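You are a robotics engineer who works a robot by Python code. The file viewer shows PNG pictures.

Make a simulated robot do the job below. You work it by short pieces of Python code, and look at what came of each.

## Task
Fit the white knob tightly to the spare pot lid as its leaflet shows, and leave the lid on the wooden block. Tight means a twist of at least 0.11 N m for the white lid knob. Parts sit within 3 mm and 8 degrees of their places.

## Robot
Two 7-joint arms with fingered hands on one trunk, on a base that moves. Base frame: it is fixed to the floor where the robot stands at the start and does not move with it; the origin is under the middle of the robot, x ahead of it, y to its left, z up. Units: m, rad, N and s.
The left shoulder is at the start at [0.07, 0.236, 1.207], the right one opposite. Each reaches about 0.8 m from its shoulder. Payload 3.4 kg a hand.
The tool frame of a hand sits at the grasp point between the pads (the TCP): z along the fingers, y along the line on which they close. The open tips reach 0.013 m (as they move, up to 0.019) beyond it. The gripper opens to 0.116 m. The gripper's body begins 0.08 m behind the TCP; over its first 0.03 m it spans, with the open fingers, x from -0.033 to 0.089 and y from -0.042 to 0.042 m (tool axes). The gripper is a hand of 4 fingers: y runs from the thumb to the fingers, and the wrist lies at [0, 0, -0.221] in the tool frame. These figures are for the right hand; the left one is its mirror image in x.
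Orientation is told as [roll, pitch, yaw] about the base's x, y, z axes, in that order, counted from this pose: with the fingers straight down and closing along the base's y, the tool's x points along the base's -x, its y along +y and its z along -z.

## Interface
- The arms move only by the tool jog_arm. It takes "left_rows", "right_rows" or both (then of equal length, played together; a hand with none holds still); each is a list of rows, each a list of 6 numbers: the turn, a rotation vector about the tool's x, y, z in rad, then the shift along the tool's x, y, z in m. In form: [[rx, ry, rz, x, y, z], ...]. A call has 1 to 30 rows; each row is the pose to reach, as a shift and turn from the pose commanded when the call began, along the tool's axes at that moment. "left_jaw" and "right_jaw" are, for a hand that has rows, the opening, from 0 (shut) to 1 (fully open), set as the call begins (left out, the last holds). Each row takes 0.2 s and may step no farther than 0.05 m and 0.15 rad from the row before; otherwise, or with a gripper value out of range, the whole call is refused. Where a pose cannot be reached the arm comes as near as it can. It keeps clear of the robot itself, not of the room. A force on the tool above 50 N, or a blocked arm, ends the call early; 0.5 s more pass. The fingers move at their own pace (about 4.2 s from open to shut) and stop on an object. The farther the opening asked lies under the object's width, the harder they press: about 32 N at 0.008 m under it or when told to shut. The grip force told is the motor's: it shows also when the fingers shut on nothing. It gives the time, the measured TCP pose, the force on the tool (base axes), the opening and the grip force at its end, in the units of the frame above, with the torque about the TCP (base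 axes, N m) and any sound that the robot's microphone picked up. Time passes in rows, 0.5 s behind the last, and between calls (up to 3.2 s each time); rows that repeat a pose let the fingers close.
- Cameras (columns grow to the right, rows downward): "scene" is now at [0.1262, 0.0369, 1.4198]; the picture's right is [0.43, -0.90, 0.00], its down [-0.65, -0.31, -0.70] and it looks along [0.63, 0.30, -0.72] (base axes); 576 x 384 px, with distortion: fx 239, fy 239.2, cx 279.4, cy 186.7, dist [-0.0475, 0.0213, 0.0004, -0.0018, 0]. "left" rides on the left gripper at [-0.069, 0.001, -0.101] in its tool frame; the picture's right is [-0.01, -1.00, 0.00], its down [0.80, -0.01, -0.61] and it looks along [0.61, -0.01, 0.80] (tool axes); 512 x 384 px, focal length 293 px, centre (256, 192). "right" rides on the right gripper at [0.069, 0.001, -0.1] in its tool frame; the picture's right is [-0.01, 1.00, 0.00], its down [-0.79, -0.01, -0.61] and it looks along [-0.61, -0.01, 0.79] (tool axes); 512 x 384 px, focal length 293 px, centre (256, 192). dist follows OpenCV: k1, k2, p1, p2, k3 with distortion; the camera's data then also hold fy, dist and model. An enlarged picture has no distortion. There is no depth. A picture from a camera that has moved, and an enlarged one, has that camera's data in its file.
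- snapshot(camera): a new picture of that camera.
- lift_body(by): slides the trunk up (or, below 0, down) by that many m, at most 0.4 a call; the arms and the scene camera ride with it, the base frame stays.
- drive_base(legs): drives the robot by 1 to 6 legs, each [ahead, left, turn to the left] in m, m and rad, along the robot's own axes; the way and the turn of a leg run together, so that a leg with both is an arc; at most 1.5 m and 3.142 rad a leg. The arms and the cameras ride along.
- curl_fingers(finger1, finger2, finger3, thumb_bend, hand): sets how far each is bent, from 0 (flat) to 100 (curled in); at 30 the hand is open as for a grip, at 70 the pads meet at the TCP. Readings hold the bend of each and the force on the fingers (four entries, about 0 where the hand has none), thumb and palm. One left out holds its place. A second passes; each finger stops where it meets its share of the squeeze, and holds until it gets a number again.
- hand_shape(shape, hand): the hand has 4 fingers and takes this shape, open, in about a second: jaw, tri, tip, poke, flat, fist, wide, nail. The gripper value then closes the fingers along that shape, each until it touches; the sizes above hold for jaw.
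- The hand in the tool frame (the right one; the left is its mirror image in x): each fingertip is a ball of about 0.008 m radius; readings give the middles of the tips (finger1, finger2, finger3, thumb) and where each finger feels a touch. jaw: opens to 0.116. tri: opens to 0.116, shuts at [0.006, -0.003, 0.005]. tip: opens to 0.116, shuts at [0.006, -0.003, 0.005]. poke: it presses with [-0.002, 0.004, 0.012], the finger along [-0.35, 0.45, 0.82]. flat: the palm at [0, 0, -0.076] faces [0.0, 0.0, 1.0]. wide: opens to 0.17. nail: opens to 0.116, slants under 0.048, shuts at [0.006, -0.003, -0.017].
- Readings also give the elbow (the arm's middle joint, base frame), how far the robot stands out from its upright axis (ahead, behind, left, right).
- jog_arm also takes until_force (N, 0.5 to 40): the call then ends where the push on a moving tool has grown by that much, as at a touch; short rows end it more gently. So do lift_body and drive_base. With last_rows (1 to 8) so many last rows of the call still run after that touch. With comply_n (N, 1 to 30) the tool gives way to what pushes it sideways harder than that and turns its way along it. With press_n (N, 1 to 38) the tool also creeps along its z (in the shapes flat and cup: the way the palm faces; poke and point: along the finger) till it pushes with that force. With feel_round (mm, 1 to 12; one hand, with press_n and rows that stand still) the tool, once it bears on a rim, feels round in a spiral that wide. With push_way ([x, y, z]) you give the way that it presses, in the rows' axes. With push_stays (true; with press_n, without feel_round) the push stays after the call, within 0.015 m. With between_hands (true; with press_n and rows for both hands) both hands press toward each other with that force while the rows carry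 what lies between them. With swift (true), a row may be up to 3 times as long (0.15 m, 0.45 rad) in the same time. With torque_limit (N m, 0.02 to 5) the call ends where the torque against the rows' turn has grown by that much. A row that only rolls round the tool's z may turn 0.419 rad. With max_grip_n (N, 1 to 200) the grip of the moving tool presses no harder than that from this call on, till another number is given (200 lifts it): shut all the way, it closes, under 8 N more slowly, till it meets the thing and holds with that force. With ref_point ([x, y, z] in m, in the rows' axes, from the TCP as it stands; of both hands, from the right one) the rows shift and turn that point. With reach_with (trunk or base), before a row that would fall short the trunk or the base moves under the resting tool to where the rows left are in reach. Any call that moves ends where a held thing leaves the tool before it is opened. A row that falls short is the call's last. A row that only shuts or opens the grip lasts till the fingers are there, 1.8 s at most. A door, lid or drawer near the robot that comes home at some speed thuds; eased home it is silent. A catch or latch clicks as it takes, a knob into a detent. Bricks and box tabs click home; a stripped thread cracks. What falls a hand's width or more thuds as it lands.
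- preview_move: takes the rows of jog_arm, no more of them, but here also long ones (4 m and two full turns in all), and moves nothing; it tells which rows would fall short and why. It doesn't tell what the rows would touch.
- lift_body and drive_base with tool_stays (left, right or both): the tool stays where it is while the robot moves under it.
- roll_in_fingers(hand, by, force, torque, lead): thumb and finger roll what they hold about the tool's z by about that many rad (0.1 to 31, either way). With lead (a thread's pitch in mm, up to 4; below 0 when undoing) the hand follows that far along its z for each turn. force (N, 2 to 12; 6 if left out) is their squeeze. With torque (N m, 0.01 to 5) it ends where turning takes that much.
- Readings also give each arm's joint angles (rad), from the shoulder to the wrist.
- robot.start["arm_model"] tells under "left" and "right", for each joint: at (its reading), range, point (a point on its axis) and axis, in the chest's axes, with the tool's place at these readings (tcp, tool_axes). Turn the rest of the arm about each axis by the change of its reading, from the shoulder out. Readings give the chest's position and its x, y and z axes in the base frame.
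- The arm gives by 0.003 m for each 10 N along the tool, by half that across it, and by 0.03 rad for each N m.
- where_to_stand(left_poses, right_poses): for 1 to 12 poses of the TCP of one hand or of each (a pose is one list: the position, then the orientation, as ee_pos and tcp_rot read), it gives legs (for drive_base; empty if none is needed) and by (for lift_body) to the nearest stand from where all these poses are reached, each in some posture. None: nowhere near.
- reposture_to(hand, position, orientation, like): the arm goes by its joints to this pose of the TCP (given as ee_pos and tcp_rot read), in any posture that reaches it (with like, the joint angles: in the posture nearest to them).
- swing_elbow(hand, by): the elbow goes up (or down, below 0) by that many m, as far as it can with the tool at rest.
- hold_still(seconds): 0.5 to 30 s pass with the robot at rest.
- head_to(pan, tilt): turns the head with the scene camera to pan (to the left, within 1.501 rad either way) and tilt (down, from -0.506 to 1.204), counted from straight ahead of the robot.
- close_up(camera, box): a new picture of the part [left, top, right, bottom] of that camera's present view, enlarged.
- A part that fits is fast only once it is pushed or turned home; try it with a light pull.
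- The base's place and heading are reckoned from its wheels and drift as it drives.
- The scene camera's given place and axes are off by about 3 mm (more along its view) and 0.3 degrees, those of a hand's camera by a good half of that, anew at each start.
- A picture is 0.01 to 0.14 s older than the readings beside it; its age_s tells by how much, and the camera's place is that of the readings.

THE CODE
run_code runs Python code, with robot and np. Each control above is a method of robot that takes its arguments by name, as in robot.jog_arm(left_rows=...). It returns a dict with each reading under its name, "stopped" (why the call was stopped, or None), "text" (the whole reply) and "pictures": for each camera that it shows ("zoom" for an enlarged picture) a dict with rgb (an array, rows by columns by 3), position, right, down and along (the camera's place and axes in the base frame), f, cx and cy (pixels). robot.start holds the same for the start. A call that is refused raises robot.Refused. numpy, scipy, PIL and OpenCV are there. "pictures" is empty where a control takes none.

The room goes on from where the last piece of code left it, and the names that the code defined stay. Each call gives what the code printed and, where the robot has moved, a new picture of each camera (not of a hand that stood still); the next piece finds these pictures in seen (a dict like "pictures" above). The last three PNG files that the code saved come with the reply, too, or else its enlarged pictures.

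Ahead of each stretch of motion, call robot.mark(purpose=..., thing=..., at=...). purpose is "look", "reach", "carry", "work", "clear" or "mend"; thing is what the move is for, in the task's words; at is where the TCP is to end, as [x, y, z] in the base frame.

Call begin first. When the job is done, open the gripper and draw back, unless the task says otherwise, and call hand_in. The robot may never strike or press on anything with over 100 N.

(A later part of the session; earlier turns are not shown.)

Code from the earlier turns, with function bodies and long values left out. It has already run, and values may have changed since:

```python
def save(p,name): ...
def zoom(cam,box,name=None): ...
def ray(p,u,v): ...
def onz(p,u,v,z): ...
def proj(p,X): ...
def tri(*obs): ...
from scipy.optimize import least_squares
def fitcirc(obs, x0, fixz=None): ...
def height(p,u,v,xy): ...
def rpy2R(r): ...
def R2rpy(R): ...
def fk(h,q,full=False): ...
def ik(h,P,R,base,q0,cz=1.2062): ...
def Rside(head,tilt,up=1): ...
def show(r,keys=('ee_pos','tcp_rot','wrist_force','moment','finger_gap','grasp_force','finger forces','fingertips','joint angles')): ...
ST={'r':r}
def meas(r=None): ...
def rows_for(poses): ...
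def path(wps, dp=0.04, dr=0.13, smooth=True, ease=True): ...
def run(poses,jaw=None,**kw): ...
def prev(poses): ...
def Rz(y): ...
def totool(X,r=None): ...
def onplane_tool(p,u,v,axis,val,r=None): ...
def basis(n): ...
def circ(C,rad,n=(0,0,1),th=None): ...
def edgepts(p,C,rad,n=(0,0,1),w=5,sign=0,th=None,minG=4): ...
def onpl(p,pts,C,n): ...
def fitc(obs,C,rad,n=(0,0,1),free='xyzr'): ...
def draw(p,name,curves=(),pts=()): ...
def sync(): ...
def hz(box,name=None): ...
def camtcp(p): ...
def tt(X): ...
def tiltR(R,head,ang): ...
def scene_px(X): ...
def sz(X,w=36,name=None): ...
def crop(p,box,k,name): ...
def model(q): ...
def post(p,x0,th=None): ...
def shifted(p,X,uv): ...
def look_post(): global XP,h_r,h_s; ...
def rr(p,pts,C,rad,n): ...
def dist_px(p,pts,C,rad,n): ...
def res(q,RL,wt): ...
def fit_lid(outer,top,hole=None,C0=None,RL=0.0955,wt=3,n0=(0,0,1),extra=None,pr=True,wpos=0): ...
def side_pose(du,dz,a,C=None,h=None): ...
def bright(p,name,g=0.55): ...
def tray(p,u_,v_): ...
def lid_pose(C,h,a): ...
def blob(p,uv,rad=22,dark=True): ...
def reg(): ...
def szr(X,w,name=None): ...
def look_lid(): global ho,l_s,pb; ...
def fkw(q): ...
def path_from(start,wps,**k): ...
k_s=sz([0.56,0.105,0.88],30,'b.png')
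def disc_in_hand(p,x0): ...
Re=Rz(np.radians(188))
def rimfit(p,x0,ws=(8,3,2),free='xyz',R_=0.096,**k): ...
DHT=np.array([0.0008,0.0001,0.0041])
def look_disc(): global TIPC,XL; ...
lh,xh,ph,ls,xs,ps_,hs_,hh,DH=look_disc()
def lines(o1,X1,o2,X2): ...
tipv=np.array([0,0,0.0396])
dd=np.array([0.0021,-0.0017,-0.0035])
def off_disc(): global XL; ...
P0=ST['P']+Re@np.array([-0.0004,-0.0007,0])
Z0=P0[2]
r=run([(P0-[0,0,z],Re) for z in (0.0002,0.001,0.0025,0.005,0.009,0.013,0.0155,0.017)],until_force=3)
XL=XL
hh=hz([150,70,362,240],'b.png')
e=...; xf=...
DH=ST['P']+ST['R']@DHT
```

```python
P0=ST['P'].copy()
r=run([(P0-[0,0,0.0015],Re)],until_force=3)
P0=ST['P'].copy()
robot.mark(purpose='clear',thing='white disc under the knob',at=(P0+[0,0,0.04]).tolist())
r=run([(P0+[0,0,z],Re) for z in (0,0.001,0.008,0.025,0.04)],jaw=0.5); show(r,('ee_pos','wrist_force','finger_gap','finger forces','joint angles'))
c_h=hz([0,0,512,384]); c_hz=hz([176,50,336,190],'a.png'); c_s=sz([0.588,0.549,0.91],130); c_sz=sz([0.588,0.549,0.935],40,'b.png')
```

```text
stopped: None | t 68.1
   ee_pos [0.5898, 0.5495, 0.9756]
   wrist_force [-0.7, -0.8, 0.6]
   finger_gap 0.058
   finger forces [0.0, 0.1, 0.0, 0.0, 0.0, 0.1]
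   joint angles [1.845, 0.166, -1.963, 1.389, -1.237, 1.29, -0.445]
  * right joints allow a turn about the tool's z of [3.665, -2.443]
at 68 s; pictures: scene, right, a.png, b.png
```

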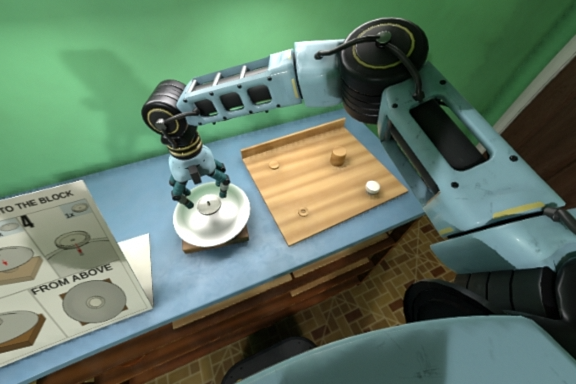

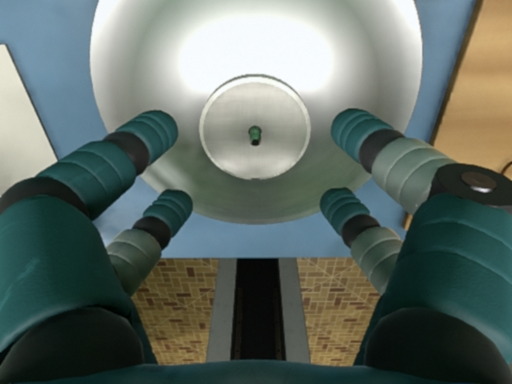

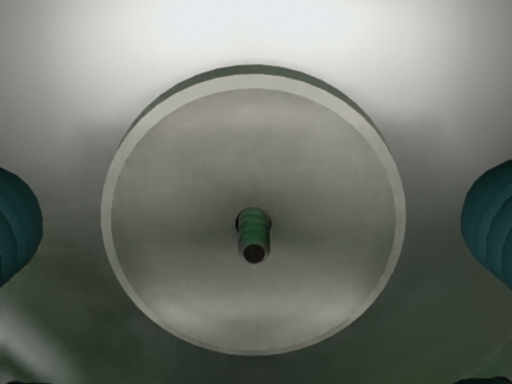

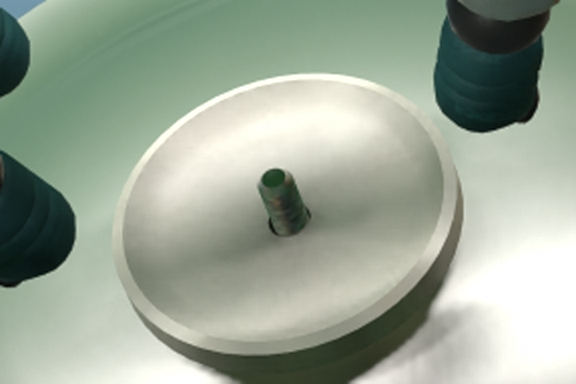

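```python
xdh,e=fitc([(c_hz,[(101,215),(140,121),(252,74),(365,121),(406,215),(365,311),(255,355),(145,314)])],[0.59,0.549,0.934],0.029,free='xyz')
xdh,_=rimfit(c_hz,xdh,ws=(2,),R_=0.029) if 0 else (xdh,0)
xds,e=fitc([(c_sz,[(113,240),(150,150),(230,90),(320,73),(410,103),(457,185),(420,275),(340,334),(250,354),(160,325)])],[0.587,0.549,0.934],0.029,free='xyr')
xlh,_=rimfit(c_h,XL); xls,_=rimfit(c_s,[0.5865,0.5494,0.9014],ws=(3,2))
q=shifted(c_sz,xdh,proj(c_sz,xds[:3]))
TIP,e=tri((c_hz,254,253.5),(q,273.5,177.5)); print('disc',xdh,xds,'rim',xlh,'tip',TIP,e)
TIP_D=TIP-xdh[:3]; TIP_L=TIP-xlh[:3]; print(TIP_D,TIP_L)
KN=np.array([0.5616,0.1019,0.857]); Rk=Rz(np.radians(220))
robot.mark(purpose='reach',thing='white knob',at=(KN+[0,0,0.027]).tolist())
ps=path([((0.582,0.45,0.985),Rz(np.radians(195))),((0.565,0.15,0.955),Rz(np.radians(217))),(KN+[0,0,0.068],Rk)],dp=0.045)
r=run(ps,jaw=0.36); show(r)
k_r=hz([196,70,316,170],'a.png'); print(camtcp(k_r),ST['P'])
```

```text
disc [0.589  0.549  0.9342 0.029  0.     0.    ] [0.5854 0.5499 0.934  0.0287 0.     0.    ] rim [0.5895 0.5488 0.9022 0.096  0.     0.    ] tip [0.589  0.5489 0.9433] [np.float64(3.5387520489985013e-05), np.float64(3.53875204896689e-05)]
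[-0.     -0.0001  0.0091] [-0.0006  0.0001  0.0412]
stopped: None | t 71.0
   ee_pos [0.5593, 0.0996, 0.9249]
   tcp_rot [0.004, 0.003, -2.443]
   wrist_force [0.7, 1.0, -0.7]
   moment [-0.01, 0.01, -0.01]
   finger_gap 0.042
   grasp_force 0.0
   finger forces [0.0, 0.0, 0.0, 0.1, 0.0, 0.0]
   fingertips [[0.0188, 0.0289, 0.0041], [-0.0194, 0.0277, 0.0041], [-0.0178, -0.0285, 0.0042], [0.0194, -0.0284, 0.0046]]
   joint angles [1.915, 1.531, -2.114, 1.857, -1.618, 1.37, -1.805]
  * right joints allow a turn about the tool's z of [4.712, -1.047]
(array([0.5596, 0.0999, 0.9259]), array([ 0.005 ,  0.004 , -2.4429])) [0.5616 0.1019 0.925 ]
at 71 s; pictures: scene, right, a.png
```

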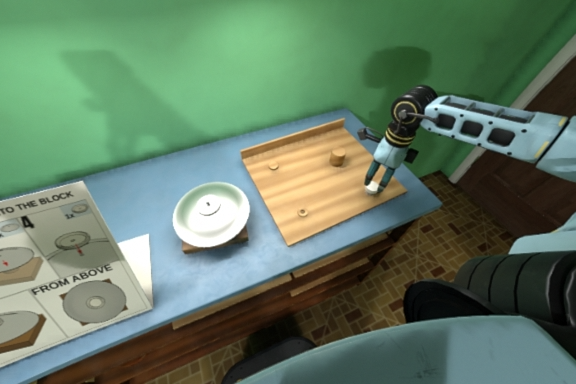

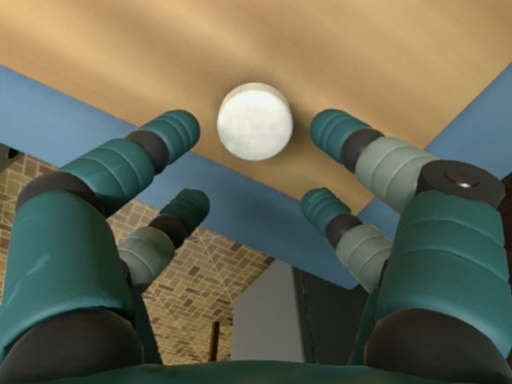

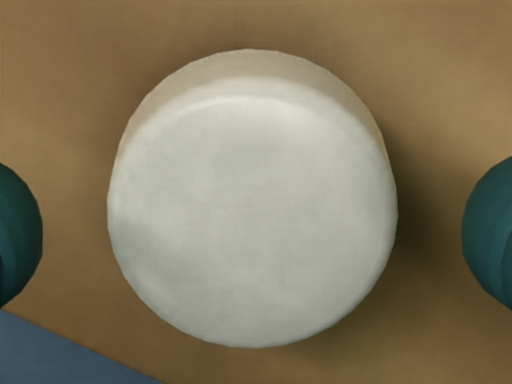

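```python
up_r=[(107,220),(120,268),(160,317),(210,342),(252,347),(300,340),(350,310),(388,258),(398,215)]
lo_r=[(121,138),(150,94),(200,58),(255,48),(310,60),(355,94),(381,135)]
lo_s=[(183,182),(200,228),(250,265),(310,277),(360,263),(386,232)]; up_s=[(198,130),(225,97),(280,83),(345,100),(395,145),(405,180),(396,212)]
ez=np.array([0,0,1.])
def res(y):
    C=KN+y[:3]*1e-3+[0,0,0.0175]; Cs=np.r_[KN[:2]+y[3:5]*1e-3,0.8745]; rk=y[5]*1e-3; s_=y[6]*1e-3
    return 1e3*np.r_[rr(k_r,lo_r,C,rk,ez),rr(k_r,up_r,C+ez*s_,rk,ez),rr(k_s,lo_s,Cs,rk,ez),rr(k_s,up_s,Cs+ez*s_,rk,ez)]
s=least_squares(res,[0,0,0,0,0,19,10]);print(s.x,np.round(s.fun,2))
KC=KN+s.x[:3]*1e-3+[0,0,0.0175]; RK,SK=s.x[5]*1e-3,s.x[6]*1e-3; print(KC,tt(KC))
```

```text
[ 3.4554  3.1723  2.6023  0.2656  0.0493 19.0032 10.9105] [ 0.07 -0.22  0.03  0.09  0.11 -0.09 -0.01 -0.04 -0.04  0.06  0.11 -0.01
  0.08 -0.2  -0.06  0.12 -0.34  0.1   0.12 -0.03 -0.09  0.24  0.23 -0.08
  0.05  0.06  0.   -0.18 -0.06]
[0.5651 0.1051 0.8771] [ 0.0047 -0.0002  0.0479]
at 71 s; pictures: none, as the robot has not moved
```

```python
GK=np.r_[KC[:2],0.886]
r=run([(GK+[-0.001,-0.001,0.029],Rk),(GK+[0,0,0.015],Rk),(GK+[0,0,0.005],Rk),(GK+[0,0,0.001],Rk),(GK,Rk)],jaw=0.3); show(r,('ee_pos','wrist_force','finger_gap','finger forces','fingertips'))
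def knob_fit(p,C0,ws=(12,5,2.5),name='a.png'):
    C=np.array(C0)[:3].copy(); n=-ST['R'][:,2]; hx=np.arctan2(ST['R'][1,0],ST['R'][0,0])
    for w in ws:
        pl_=edgepts(p,C,RK,n,w=w,minG=2.5,th=hx+np.radians(np.arange(-60,61,3)))
        pu=edgepts(p,C+n*SK,RK,n,w=w,minG=2.5,th=hx+np.radians(np.arange(85,276,3)))
        s=least_squares(lambda y:1e3*np.r_[rr(p,pl_,C+y*1e-3,RK,n),rr(p,pu,C+y*1e-3+n*SK,RK,n)],[0,0,0],loss='cauchy',f_scale=0.12); C=C+s.x*1e-3
    draw(p,name,[circ(C,RK,n),circ(C+n*SK,RK,n)],np.r_[pl_,pu]); print('knob',C,'tool',tt(C),np.median(abs(s.fun))); return C
k_r=hz([166,96,346,236]); KC=knob_fit(k_r,KC)
```

```text
stopped: None | t 73.0
   ee_pos [0.5641, 0.1053, 0.8864]
   wrist_force [-0.5, 0.4, -0.7]
   finger_gap 0.0358
   finger forces [0.0, 0.1, 0.0, 0.0, 0.0, 0.1]
   fingertips [[0.019, 0.0257, 0.0039], [-0.0194, 0.0255, 0.004], [-0.0188, -0.0249, 0.0044], [0.0183, -0.0264, 0.0036]]
  * right joints allow a turn about the tool's z of [4.712, -1.222]
knob [0.5647 0.1035 0.8777] tool [-0.0012  0.001   0.0083] 0.07515241477057052
at 73 s; pictures: scene, right, a.png
```

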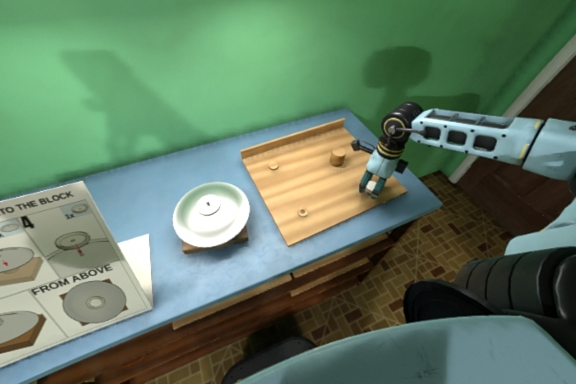

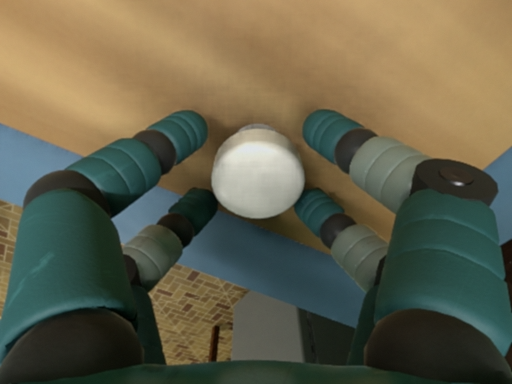

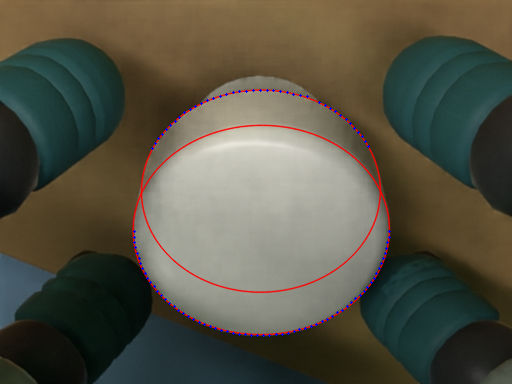

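```python
GK=ST['P']+ST['R']@np.array([-0.0013,0.0009,-0.0003])
r=run([(GK,Rk)]*4,jaw=0.05,max_grip_n=5); show(r)
k_r=hz([166,96,346,236]); KC=knob_fit(k_r,ST['P']+ST['R']@[0,0,0.0086])
```

```text
stopped: None | t 73.9
   ee_pos [0.5637, 0.1038, 0.8861]
   tcp_rot [0.003, 0.001, -2.445]
   wrist_force [0.6, 0.4, -0.6]
   moment [0.0, 0.0, 0.0]
   finger_gap 0.0164
   grasp_force 5.5
   finger forces [3.6, 3.0, 3.5, 0.0, 2.9, 0.0]
   fingertips [[0.019, 0.0167, 0.0036], [-0.019, 0.017, 0.004], [-0.0198, -0.0148, 0.0045], [0.0195, -0.0148, 0.0039]]
   joint angles [1.822, 1.468, -2.152, 1.812, -1.632, 1.243, -1.787]
  * left_mean force [-0.33, -0.2, -0.45]
  * right_mean force [-0.2, 0.07, 0.05]
  * right_touch [[0.0135, 0.0137, 0.0046], [-0.014, 0.0132, 0.0058], [-0.0145, -0.0114, 0.0053], [0.0136, -0.0117, 0.0049]]
  * right joints allow a turn about the tool's z of [4.712, -1.222]
knob [0.5658 0.1035 0.8781] tool [0.0008 0.0008 0.0082] 0.08598358012185461
at 74 s; pictures: scene, right, a.png
```

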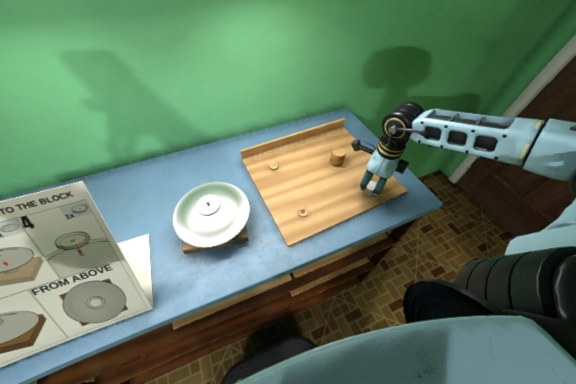

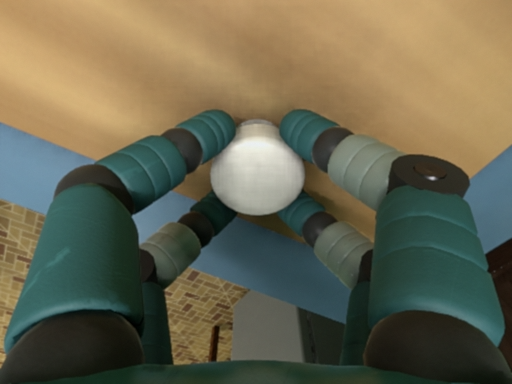

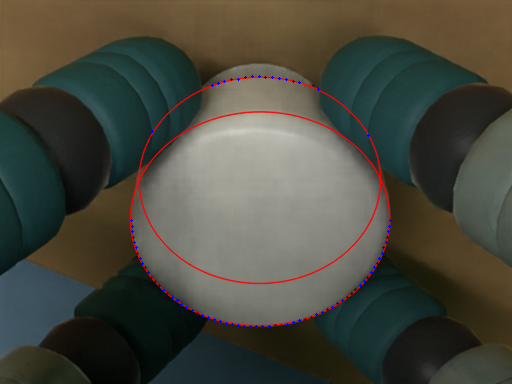

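```python
Rs=Rz(np.radians(320)); TK=np.array([0.589,0.549,0.975])
robot.mark(purpose='carry',thing='white knob',at=[0.589,0.549,0.966])
up=[(GK+[0,0,z],Rk) for z in (0.004,0.013,0.028)]
ps=up+path_from(up[-1],[((0.567,0.17,0.955),Rz(np.radians(240))),((0.586,0.50,0.99),Rz(np.radians(310))),(TK+[0,-0.004,0.006],Rs),(TK,Rs)],dp=0.04)
prev(ps)
r=run(ps); show(r)
k_r=hz([166,96,346,236]); KC=knob_fit(k_r,ST['P']+ST['R']@[0.0008,0.0008,0.0082],ws=(5,2.5)); print(camtcp(k_r),ST['P'])
lh=hz([0,0,512,384]); xlh,ph=rimfit(lh,xlh,ws=(12,6,3,2)); draw(lh,'b.png',[circ(xlh,0.096),circ(xlh[:3]+TIP_L-TIP_D,0.029)],ph)
print('rim',xlh,'tip - foot',xlh[:3]+TIP_L-(KC-[0,0,0.0175]))
ks=sz([0.588,0.549,0.95],50,'c.png')
```

```text
every row is in reach
right fingertips at the last pose, as now bent (base frame): [[0.585, 0.574, 0.971], [0.614, 0.549, 0.971], [0.593, 0.525, 0.97], [0.564, 0.549, 0.971]]
stopped: None | t 78.9
   ee_pos [0.5899, 0.5483, 0.9741]
   tcp_rot [0.003, -0.008, -0.703]
   wrist_force [1.3, 1.0, 0.4]
   moment [-0.01, 0.01, -0.01]
   finger_gap 0.0167
   grasp_force 4.6
   finger forces [3.7, 2.8, 3.6, 0.1, 2.5, 0.1]
   fingertips [[0.019, 0.0167, 0.0036], [-0.019, 0.017, 0.004], [-0.0198, -0.0148, 0.0045], [0.0195, -0.0148, 0.0039]]
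   joint angles [1.745, 0.197, -1.833, 1.395, -1.37, 1.379, -2.719]
  * right_touch [[0.0137, 0.0126, 0.0048], [-0.0143, 0.0127, 0.0049], [-0.0135, -0.011, 0.0049], [0.0147, -0.0113, 0.0046]]
  * right joints allow a turn about the tool's z of [6.109, -0.175]
knob [0.5888 0.5502 0.967 ] tool [0.0009 0.0008 0.008 ] 0.0752138617548144
(array([0.5884, 0.5489, 0.9738]), array([ 0.0026, -0.0084, -0.704 ])) [0.589 0.549 0.975]
rim [0.5862 0.5495 0.9027 0.096  0.     0.    ] tip - foot [-0.0032 -0.0006 -0.0056]
at 79 s; pictures: scene, right, a.png, b.png, c.png
```

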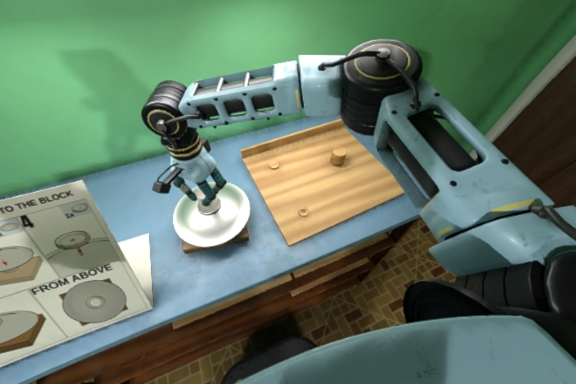

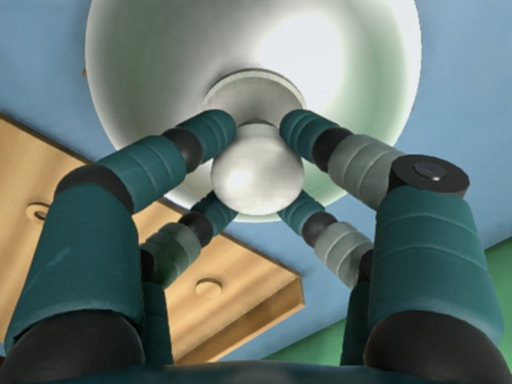

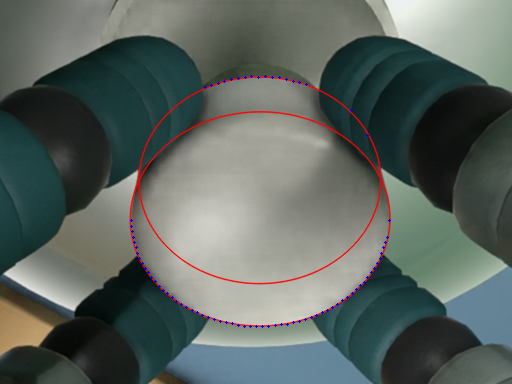

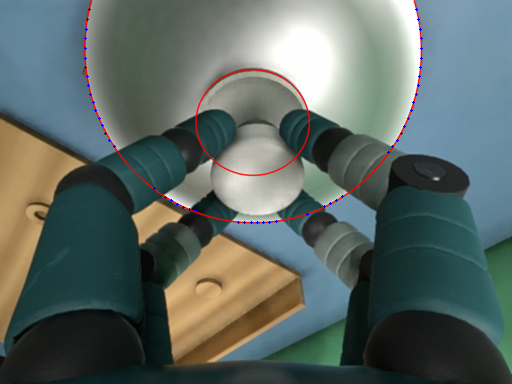

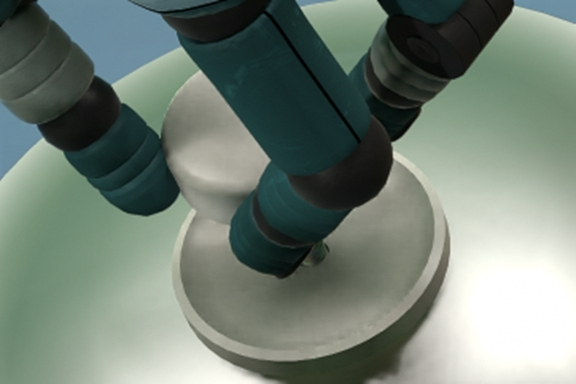

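```python
def off_knob():
    global xlh,KC,dz_
    lh=hz([0,0,512,384]); xlh,ph=rimfit(lh,xlh,ws=(8,4,2))
    xa,_=fitc([(lh,ph)],xlh,0.096,free='xyzab'); n=np.array([xa[4],xa[5],1])
    dz_=hz([186,60,326,165]); x=np.r_[xlh[:3]+TIP_L-TIP_D,0.029]; hx=np.arctan2(ST['R'][1,0],ST['R'][0,0])
    for w in (4,2):
        pts=edgepts(dz_,x,0.029,w=w,sign=-1,minG=2,th=hx+np.radians(np.arange(-66,67,2))); x,e=fitc([(dz_,pts)],x,0.029,free='xy')
    draw(dz_,'a.png',[circ(x,0.029)],pts)
    KC=ST['P']+ST['R']@[0.0009,0.0008,0.008]; F=KC-[0,0,0.0175]
    print('tilt',xa[4:],'by rim',xlh[:3]+TIP_L-F,'by disc',x[:3]+TIP_D-F); return x[:3]+TIP_D-F
o=off_knob()
xds2,e=fitc([(ks,[(172,275),(185,318),(230,352),(290,361),(360,344),(420,297),(449,235),(430,180)])],xds,xds[3],free='xy')
zk=xds2[2]+TIP_D[2]-o[2]+0.0175
s=least_squares(lambda y:1e3*np.r_[rr(ks,[(185,202),(205,219),(228,226)],np.r_[y,zk],RK,ez),rr(ks,[(161,135),(172,100),(197,72)],np.r_[y,zk+SK],RK,ez)],xds2[:2]);print('by scene',xds2[:2]-s.x,np.round(s.fun,2))
```

```text
tilt [0.013  0.0014] by rim [-0.0032 -0.0006 -0.0056] by disc [-0.0031 -0.0006 -0.0056]
by scene [-0.0019 -0.0005] [ 0.16  0.19 -0.14 -0.23 -0.12  0.2 ]
at 79 s; pictures: a.png
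```

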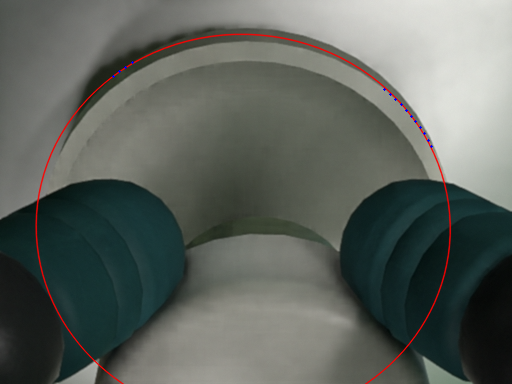

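```python
def off_knob():
    global xlh,KC,dz_
    lh=hz([0,0,512,384]); xlh,ph=rimfit(lh,xlh,ws=(8,4,2))
    dz_=hz([186,60,326,165]); x=np.r_[xlh[:3]+TIP_L-TIP_D+[0.001,-0.0003,0],0.029]; hx=np.arctan2(ST['R'][1,0],ST['R'][0,0])
    for w in (6,3,2):
        pts=edgepts(dz_,x,0.029,w=w,sign=-1,minG=2,th=hx+np.radians(np.arange(-66,67,2))); x,e=fitc([(dz_,pts)],x,0.029,free='xy')
    draw(dz_,'a.png',[circ(x,0.029)],pts)
    KC=ST['P']+ST['R']@[0.0009,0.0008,0.008]; F=KC-[0,0,0.0175]
    print('by rim',xlh[:3]+TIP_L-F,'by disc',x[:3]+TIP_D-F,len(pts)); return x[:3]+TIP_D-F
o=off_knob()
P0=ST['P'].copy(); dd=np.r_[0.85*(o[:2]+[-0.0019,-0.0005])/2,-0.004]; print(dd)
r=run([(P0+dd*[a,a,b],Rs) for a,b in ((0.8,0.4),(1,1),(1,1))]); show(r,('ee_pos','wrist_force','finger forces'))
o=off_knob(); ks=sz([0.588,0.549,0.95],50,'c.png')
```

```text
by rim [-0.0032 -0.0006 -0.0056] by disc [-0.002  -0.0006 -0.0056] 61
[-0.0017 -0.0004 -0.004 ]
stopped: None | t 79.6
   ee_pos [0.5881, 0.5482, 0.9698]
   wrist_force [-0.5, -1.5, -0.6]
   finger forces [3.8, 3.0, 3.5, 0.0, 2.7, 0.0]
  * right_touch [[0.014, 0.0134, 0.0055], [-0.0135, 0.0133, 0.0054], [-0.014, -0.011, 0.0053], [0.0144, -0.011, 0.0048]]
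  * right joints allow a turn about the tool's z of [6.109, -0.175]
by rim [-0.002  -0.0001 -0.002 ] by disc [-0.0008 -0.0001 -0.002 ] 61
at 80 s; pictures: scene, right, a.png, c.png
```

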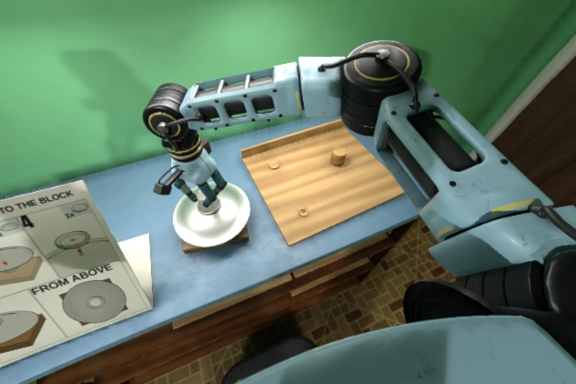

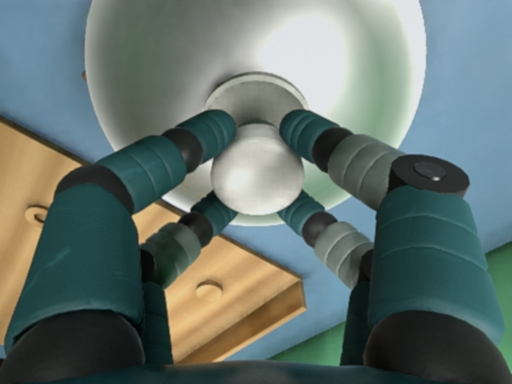

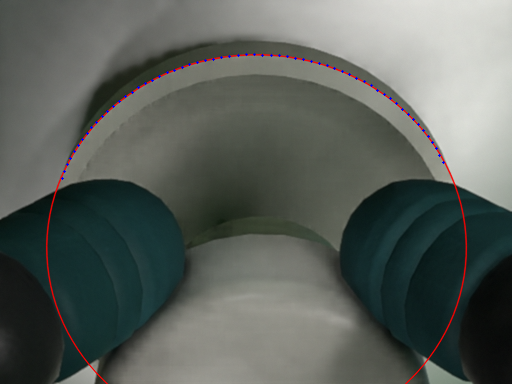

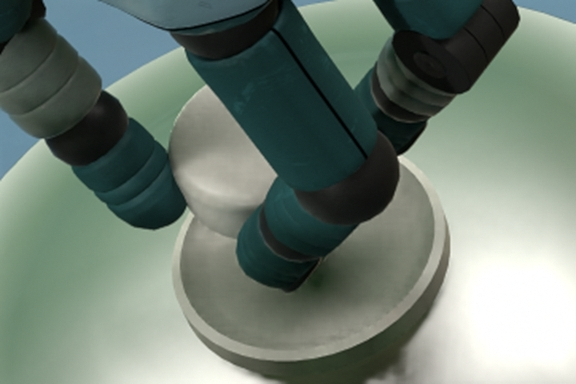

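```python
P0=ST['P']+[-0.0006,-0.0001,0]; Z0=P0[2]; ZTIP=Z0-0.002
r=run([(P0-[0,0,z],Rs) for z in np.arange(0.001,0.0141,0.001)],until_force=3); show(r,('ee_pos','tcp_rot','wrist_force','moment','finger forces','joint angles'))
if r['stopped']: ST['P']=np.r_[P0[:2],ST['P'][2]+0.001]; ST['R']=Rs
print('in by',ZTIP-ST['P'][2])
o=off_knob(); ks=sz([0.588,0.549,0.95],50,'c.png')
k_r=hz([166,96,346,236]); knob_fit(k_r,ST['P']+ST['R']@[0.0008,0.0008,0.0082],ws=(5,2.5),name='b.png')
```

```text
stopped: stopped in row 14 (right hand): the force on the tool changed by as much as was asked; the commanded pose now lies on the row's line, as far along as the tool got | t 82.8
   ee_pos [0.587, 0.5493, 0.96]
   tcp_rot [0.003, -0.008, -0.703]
   wrist_force [0.6, -0.8, 0.4]
   moment [-0.04, 0.0, 0.01]
   finger forces [4.1, 4.0, 5.8, 0.0, 3.6, 0.0]
   joint angles [1.724, 0.197, -1.847, 1.405, -1.389, 1.356, -2.707]
  * right_touch [[0.0141, 0.0129, 0.0051], [-0.014, 0.014, 0.0046], [-0.0142, -0.0105, 0.0046], [0.0144, -0.0107, 0.0044]]
  * right joints allow a turn about the tool's z of [6.109, -0.175]
  * stopped in row 14 (right hand) the force on the tool changed by as much as was asked; the commanded pose now lies on the row's line, as far along as the tool got
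in by 0.008000000000000007
Traceback (most recent call last):
  File "code84", line 7, in off_knob
    pts=edgepts(dz_,x,0.029,w=w,sign=-1,minG=2,th=hx+np.radians(np.arange(-66,67,2))); x,e=fitc([(dz_,pts)],x,0.029,free='xy')
                                                                                           ~~~~^^^^^^^^^^^^^^^^^^^^^^^^^^^^^^^
  File "code17", line 32, in fitc
    s=least_squares(res,np.zeros(len(idx)),loss='cauchy',f_scale=max(0.05,rad*3)); return full(s.x),np.median(abs(s.fun))
  File "code17", line 31, in res
    return np.concatenate([np.linalg.norm(onpl(p,pts,x[:3],nn)-x[:3],axis=1)/x[3]-1 for p,pts in obs])*rad*1000
                                          ~~~~^^^^^^^^^^^^^^^^
  File "code17", line 24, in onpl
    D=np.outer((pts[:,0]-p['cx'])/p['f'],p['right'])+np.outer((pts[:,1]-p['cy'])/p['f'],p['down'])+np.array(p['along'])
                ~~~^^^^^
IndexError: too many indices for array: array is 1-dimensional, but 2 were indexed
at 83 s; pictures: scene, right, 295_zoom.png, 296_zoom.png
```

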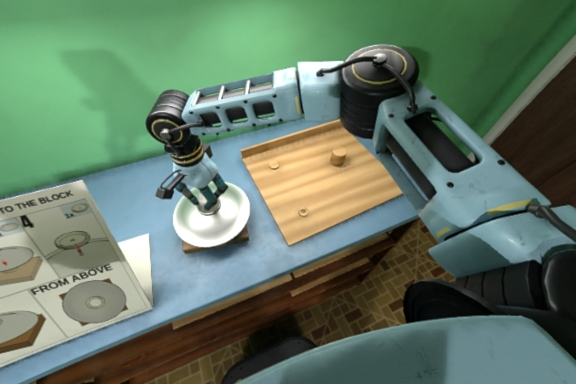

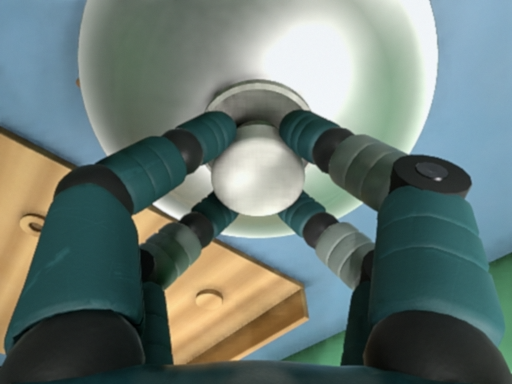

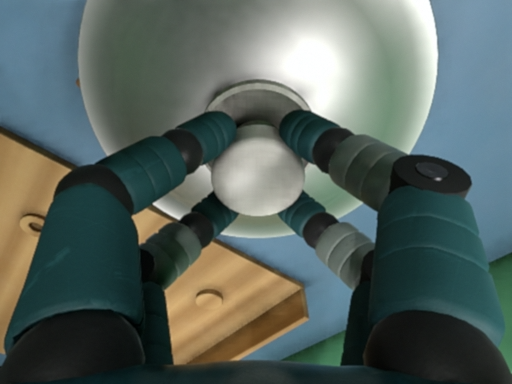

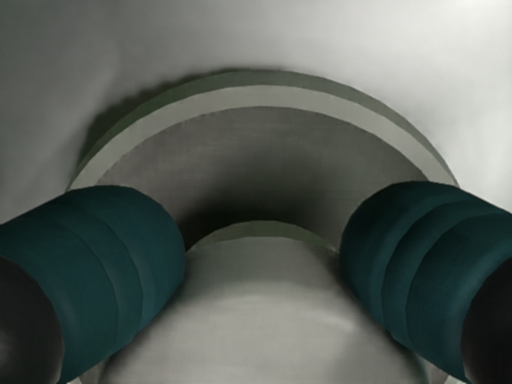

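```python
def gap_knob(name='a.png'):
    global xlh
    lh=hz([0,0,512,384]); xlh,ph=rimfit(lh,xlh,ws=(10,5,2))
    k=hz([166,96,346,236]); C=knob_fit(k,ST['P']+ST['R']@[0.0008,0.0008,0.0082],ws=(9,5,2.5),name=name)
    F=C-[0,0,0.0175]; T=xlh[:3]+TIP_L; print('foot - tip',F-T,'foot over disc',F[2]-(T[2]-0.0119)); return C
gap_knob()
blk_ref=sz([0.588,0.549,0.89],130)
robot.mark(purpose='work',thing='white knob',at=[0.587,0.549,0.957])
KAX=[0.0003,0.0008,0.0]
def turn(angs,**kw):
    a=dict(right_rows=[[0,0,float(x),0,0,0] for x in angs],ref_point=KAX,**kw)
    r=robot.jog_arm(**a); ST['r']=r; ST['P'],ST['R']=meas(r); return r
angs=np.cumsum([0.15,0.3]+[0.41]*12+[0.2]); print(angs[-1])
r=turn(angs,press_n=3,torque_limit=0.1); show(r)
gap_knob(); ks=sz([0.588,0.549,0.93],100,'c.png')
```

```text
knob [0.5868 0.5498 0.9536] tool [0.0008 0.0011 0.0074] 0.10587102430424308
foot - tip [-0.0001  0.0004 -0.0083] foot over disc 0.0035801042939148653
5.570000000000001
stopped: None | t 86.4
   ee_pos [0.5877, 0.5478, 0.9582]
   tcp_rot [-0.004, -0.005, 0.011]
   wrist_force [1.7, 0.5, 1.6]
   moment [-0.01, -0.02, 0.0]
   finger_gap 0.018
   grasp_force 5.0
   finger forces [4.8, 4.3, 6.7, 0.1, 3.4, 0.0]
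   fingertips [[0.019, 0.0167, 0.0036], [-0.0188, 0.0163, 0.0038], [-0.0198, -0.0153, 0.0038], [0.0182, -0.0147, 0.0052]]
   joint angles [1.944, 0.096, -2.149, 1.398, -1.075, 1.148, 2.78]
  * right_touch [[0.014, 0.0132, 0.0048], [-0.0135, 0.0122, 0.0044], [-0.0147, -0.0112, 0.0046], [0.0149, -0.0116, 0.0047]]
  * right joints allow a turn about the tool's z of [0.524, -5.76]
knob [0.5868 0.5486 0.9511] tool [0.0009 0.0009 0.0071] 0.10566516262807378
foot - tip [-0.0016  0.0001 -0.0093] foot over disc 0.0026325925121709615
at 86 s; pictures: scene, right, a.png, c.png
```

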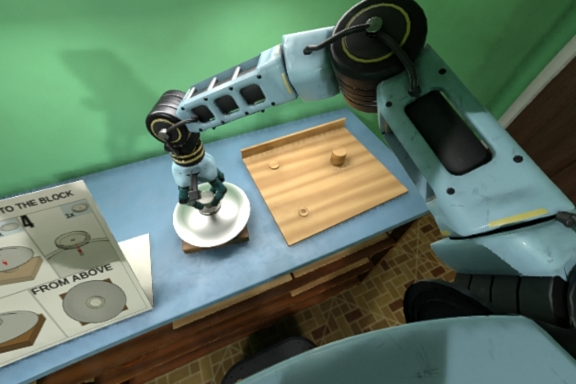

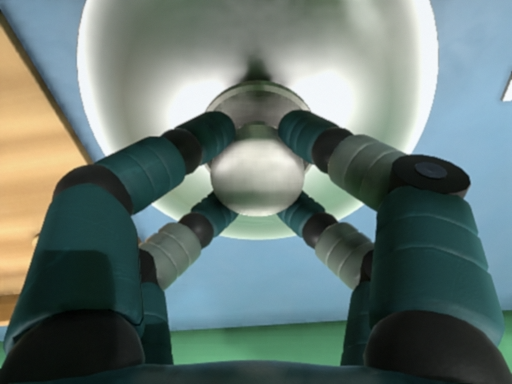

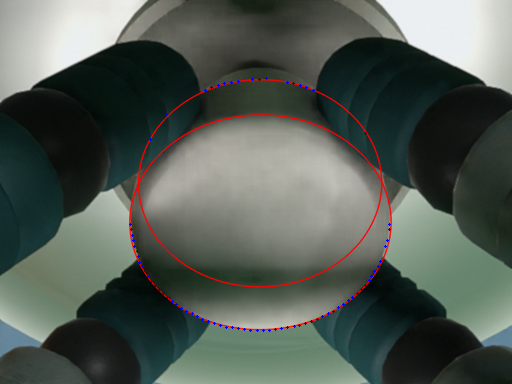

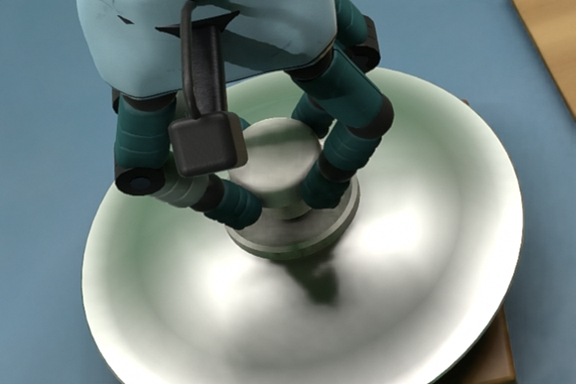

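```python
def windback(total=5.57,lift=0.0):
    a=np.cumsum([0.0,0.2]+[0.415]*12+[0.39]); a=a*total/a[-1] if total>5 else np.r_[0,np.linspace(0,total,int(np.ceil(total/0.4))+1)[1:]]
    r=robot.jog_arm(right_rows=[[0,0,-float(x),0,0,-lift*min(1,i/3)] for i,x in enumerate(a)],ref_point=KAX,right_jaw=0.28); ST['r']=r; ST['P'],ST['R']=meas(r); return r
r=windback(lift=0.0015); show(r,('ee_pos','tcp_rot','wrist_force','finger_gap','finger forces','joint angles'))
C=gap_knob('b.png'); kt=tt(C)
if abs(kt[0]-0.0008)<0.0015 and abs(kt[1]-0.0008)<0.0015 and 0.0065<kt[2]<0.0115:
    r=turn(np.r_[0,0,0,angs],press_n=2,torque_limit=0.1,right_jaw=0.05,max_grip_n=8); show(r)
    gap_knob(); ks=sz([0.588,0.549,0.93],100,'c.png')
```

```text
stopped: None | t 90.6
   ee_pos [0.5857, 0.5483, 0.9599]
   tcp_rot [0.006, -0.007, -0.695]
   wrist_force [0.3, -0.5, -0.5]
   finger_gap 0.0339
   finger forces [0.1, 0.1, 0.0, 0.1, 0.0, 0.0]
   joint angles [1.682, 0.211, -1.794, 1.41, -1.44, 1.389, -2.705]
  * right joints allow a turn about the tool's z of [6.109, -0.175]
knob [0.5872 0.5494 0.9517] tool [-0.0004  0.0018  0.0083] 0.0527221002425346
foot - tip [ 0.0005  0.0001 -0.0092] foot over disc 0.0026797075038293983
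stopped: None | t 96.1
   ee_pos [0.5888, 0.5488, 0.9575]
   tcp_rot [-0.005, -0.003, 0.012]
   wrist_force [2.6, -0.5, 2.0]
   moment [-0.04, -0.09, 0.01]
   finger_gap 0.0169
   grasp_force 7.9
   finger forces [5.4, 7.4, 8.7, 0.0, 4.9, 0.0]
   fingertips [[0.0184, 0.0136, 0.0033], [-0.0192, 0.0163, 0.004], [-0.0199, -0.0161, 0.004], [0.0192, -0.0137, 0.0042]]
   joint angles [1.833, 0.152, -1.998, 1.393, -1.237, 1.253, 2.824]
  * right_touch [[0.0134, 0.0114, 0.0044], [-0.0158, 0.0121, 0.0049], [-0.0148, -0.0122, 0.0051], [0.0142, -0.0102, 0.0043]]
  * right joints allow a turn about the tool's z of [0.175, -5.76]
knob [0.5892 0.5488 0.9498] tool [-0.0004  0.      0.0077] 0.09675606971689538
foot - tip [ 0.001  -0.001  -0.0102] foot over disc 0.0017141188905578364
at 96 s; pictures: scene, b.png, a.png, c.png
```

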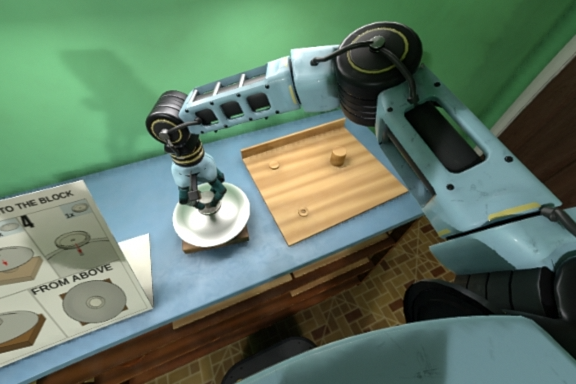

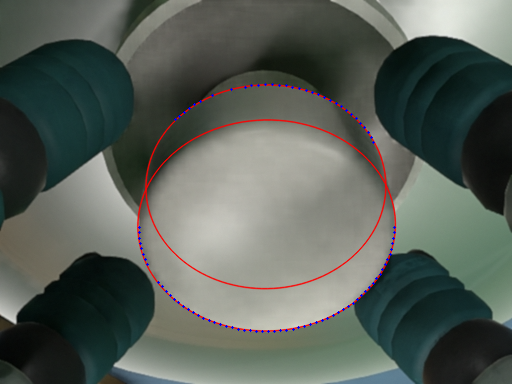

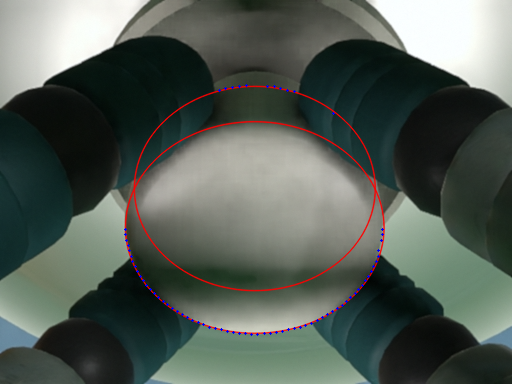

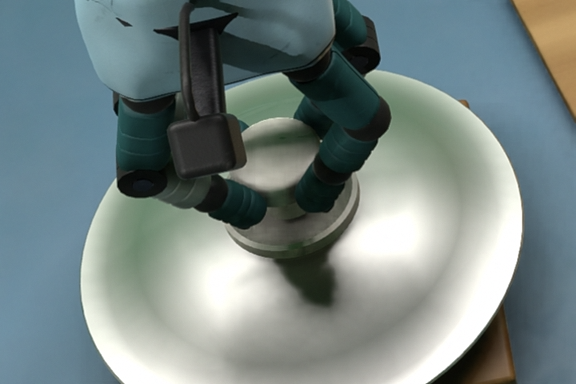

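```python
def windback(shift=(0,0,0),total=5.57):
    a=np.cumsum([0.0,0.2]+[0.415]*12+[0.39]); a=a*total/a[-1] if total>5 else np.r_[0,np.linspace(0,total,int(np.ceil(total/0.4))+1)[1:]]
    s=ST['R'].T@np.array(shift)
    r=robot.jog_arm(right_rows=[[0,0,-float(x),*[float(v) for v in s*min(1,i)]] for i,x in enumerate(a)],ref_point=KAX,right_jaw=0.28); ST['r']=r; ST['P'],ST['R']=meas(r); return r
r=windback((0.0012,0,0.0005)); show(r,('ee_pos','tcp_rot','wrist_force','finger_gap','finger forces','joint angles'))
C=gap_knob('b.png'); kt=tt(C)
if abs(kt[0]-0.0008)<0.0015 and abs(kt[1]-0.0008)<0.0015 and 0.0065<kt[2]<0.0115:
    r=turn(np.r_[0,0,0,angs],press_n=2,torque_limit=0.1,right_jaw=0.05,max_grip_n=8); show(r)
    gap_knob(); ks=sz([0.588,0.549,0.93],100,'c.png')
```

```text
stopped: None | t 100.3
   ee_pos [0.5885, 0.5486, 0.9582]
   tcp_rot [0.005, -0.006, -0.693]
   wrist_force [-0.6, 0.0, 0.0]
   finger_gap 0.0324
   finger forces [0.0, 0.0, 0.0, 0.0, 0.0, 0.0]
   joint angles [1.634, 0.216, -1.74, 1.4, -1.491, 1.424, -2.71]
  * right joints allow a turn about the tool's z of [5.76, -0.175]
knob [0.5882 0.5499 0.9508] tool [0.0011 0.0008 0.0074] 0.05885164183377922
foot - tip [ 0.0004  0.0004 -0.01  ] foot over disc 0.0019207117467657797
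stopped: None | t 105.7
   ee_pos [0.5876, 0.5477, 0.9567]
   tcp_rot [-0.005, -0.005, 0.012]
   wrist_force [0.0, 0.4, 2.4]
   moment [0.01, 0.0, 0.0]
   finger_gap 0.0165
   grasp_force 5.7
   finger forces [6.5, 8.4, 6.9, 0.0, 7.7, 0.0]
   fingertips [[0.0196, 0.0157, 0.004], [-0.0188, 0.016, 0.0052], [-0.0185, -0.0148, 0.0036], [0.0191, -0.0137, 0.005]]
   joint angles [1.709, 0.194, -1.843, 1.391, -1.4, 1.356, 2.857]
  * right_touch [[0.0149, 0.012, 0.0043], [-0.014, 0.0129, 0.0049], [-0.0137, -0.0107, 0.0041], [0.0143, -0.0115, 0.0045]]
  * right joints allow a turn about the tool's z of [0.175, -5.76]
knob [0.5869 0.5481 0.95  ] tool [0.0008 0.0005 0.0067] 0.09805449372245895
foot - tip [ 0.0001  0.0005 -0.011 ] foot over disc 0.0008631870965891686
at 106 s; pictures: scene, b.png, a.png, c.png
```

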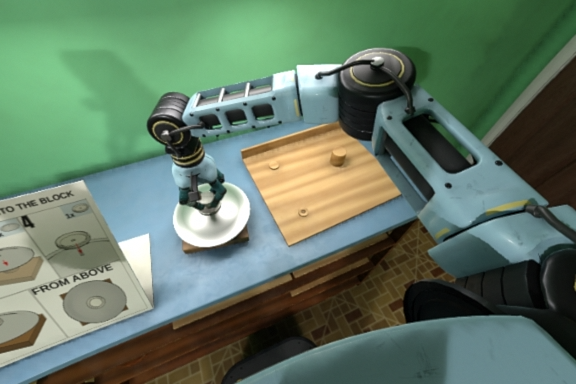

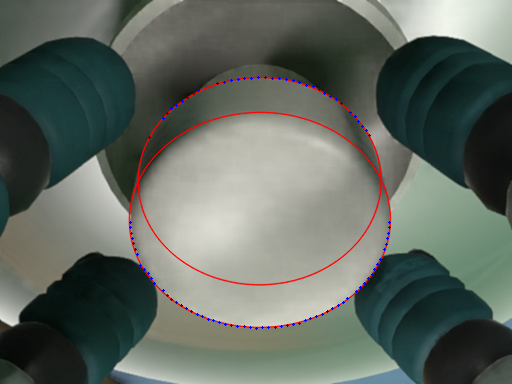

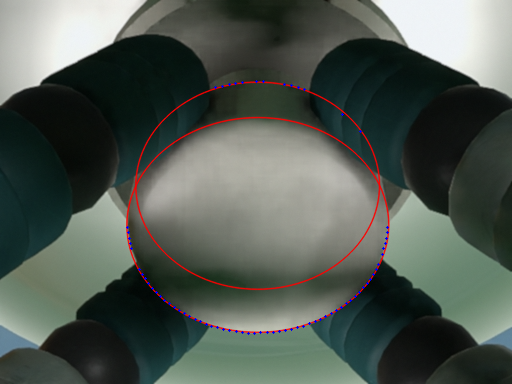

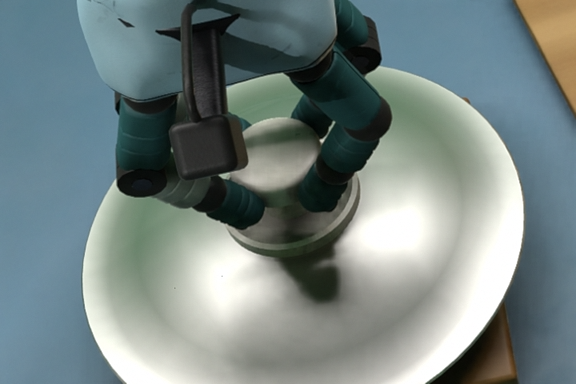

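```python
r=windback((0,0,0.002)); show(r,('ee_pos','tcp_rot','wrist_force','finger_gap','finger forces','joint angles'))
C=gap_knob('b.png'); kt=tt(C)
slow=np.linspace(0,5.55,26)[1:]
if abs(kt[0]-0.0008)<0.0015 and abs(kt[1]-0.0008)<0.0015 and 0.0065<kt[2]<0.0115:
    r=turn(np.r_[0,0,0,slow],press_n=2,torque_limit=0.08,right_jaw=0.05,max_grip_n=8); show(r)
    gap_knob(); ks=sz([0.588,0.549,0.93],100,'c.png')
```

```text
Traceback (most recent call last):
  File "code89", line 2, in <module>
    r=windback((0,0,0.002)); show(r,('ee_pos','tcp_rot','wrist_force','finger_gap','finger forces','joint angles'))
  File "code88", line 5, in windback
    r=robot.jog_arm(right_rows=[[0,0,-float(x),*[float(v) for v in s*min(1,i)]] for i,x in enumerate(a)],ref_point=KAX,right_jaw=0.28); ST['r']=r; ST['P'],ST['R']=meas(r); return r
Refused: row 2 steps farther than a row can; nothing moved
at 106 s; pictures: scene
```

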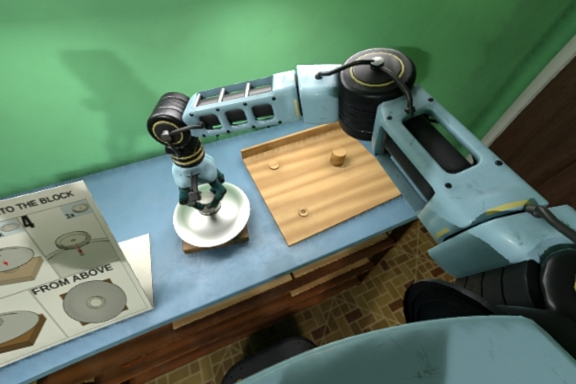

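```python
def windback(shift=(0,0,0),total=5.57):
    a=np.cumsum([0.0,0.2]+[0.415]*12+[0.39]); a=a*total/a[-1] if total>5 else np.r_[0,np.linspace(0,total,int(np.ceil(total/0.4))+1)[1:]]
    s=ST['R'].T@np.array(shift)
    r=robot.jog_arm(right_rows=[[0,0,-float(x),*[float(v) for v in s*min(1,i/3)]] for i,x in enumerate(a)],ref_point=KAX,right_jaw=0.28); ST['r']=r; ST['P'],ST['R']=meas(r); return r
r=windback((0,0,0.002)); show(r,('ee_pos','tcp_rot','wrist_force','finger_gap','finger forces','joint angles'))
C=gap_knob('b.png'); kt=tt(C)
slow=np.linspace(0,5.55,26)[1:]
if abs(kt[0]-0.0008)<0.0015 and abs(kt[1]-0.0008)<0.0015 and 0.0065<kt[2]<0.0115:
    r=turn(np.r_[0,0,0,slow],press_n=2,torque_limit=0.08,right_jaw=0.05,max_grip_n=8); show(r)
    gap_knob(); ks=sz([0.588,0.549,0.93],100,'c.png')
```

```text
stopped: None | t 109.9
   ee_pos [0.5884, 0.5491, 0.9582]
   tcp_rot [0.006, -0.007, -0.695]
   wrist_force [0.2, -1.0, 0.4]
   finger_gap 0.0339
   finger forces [0.1, 0.1, 0.0, 0.0, 0.0, 0.0]
   joint angles [1.592, 0.22, -1.688, 1.396, -1.541, 1.461, -2.709]
  * right joints allow a turn about the tool's z of [5.76, -0.175]
knob [0.5881 0.5502 0.949 ] tool [0.0011 0.0006 0.0092] 0.06710677965416668
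foot - tip [ 0.0005  0.0002 -0.0109] foot over disc 0.0009926500589213516
stopped: None | t 117.5
   ee_pos [0.5885, 0.5479, 0.9576]
   tcp_rot [-0.005, -0.005, 0.036]
   wrist_force [0.1, 1.9, 1.7]
   moment [0.06, 0.04, 0.01]
   finger_gap 0.0151
   grasp_force 8.3
   finger forces [6.9, 8.2, 6.5, 0.1, 7.5, 0.1]
   fingertips [[0.0189, 0.0149, 0.0044], [-0.0188, 0.0156, 0.0051], [-0.0191, -0.0147, 0.0041], [0.0192, -0.0137, 0.0037]]
   joint angles [1.597, 0.216, -1.7, 1.389, -1.531, 1.454, 2.84]
  * right_touch [[0.0138, 0.0128, 0.0061], [-0.0144, 0.0123, 0.0052], [-0.0138, -0.0107, 0.0038], [0.0148, -0.011, 0.0057]]
  * right joints allow a turn about the tool's z of [0.175, -5.76]
knob [0.5879 0.5481 0.9487] tool [0.0006 0.0003 0.0089] 0.07539273083568415
foot - tip [ 0.0011 -0.0006 -0.0121] foot over disc -0.00018776083066052163
at 118 s; pictures: scene, b.png, a.png, c.png
```

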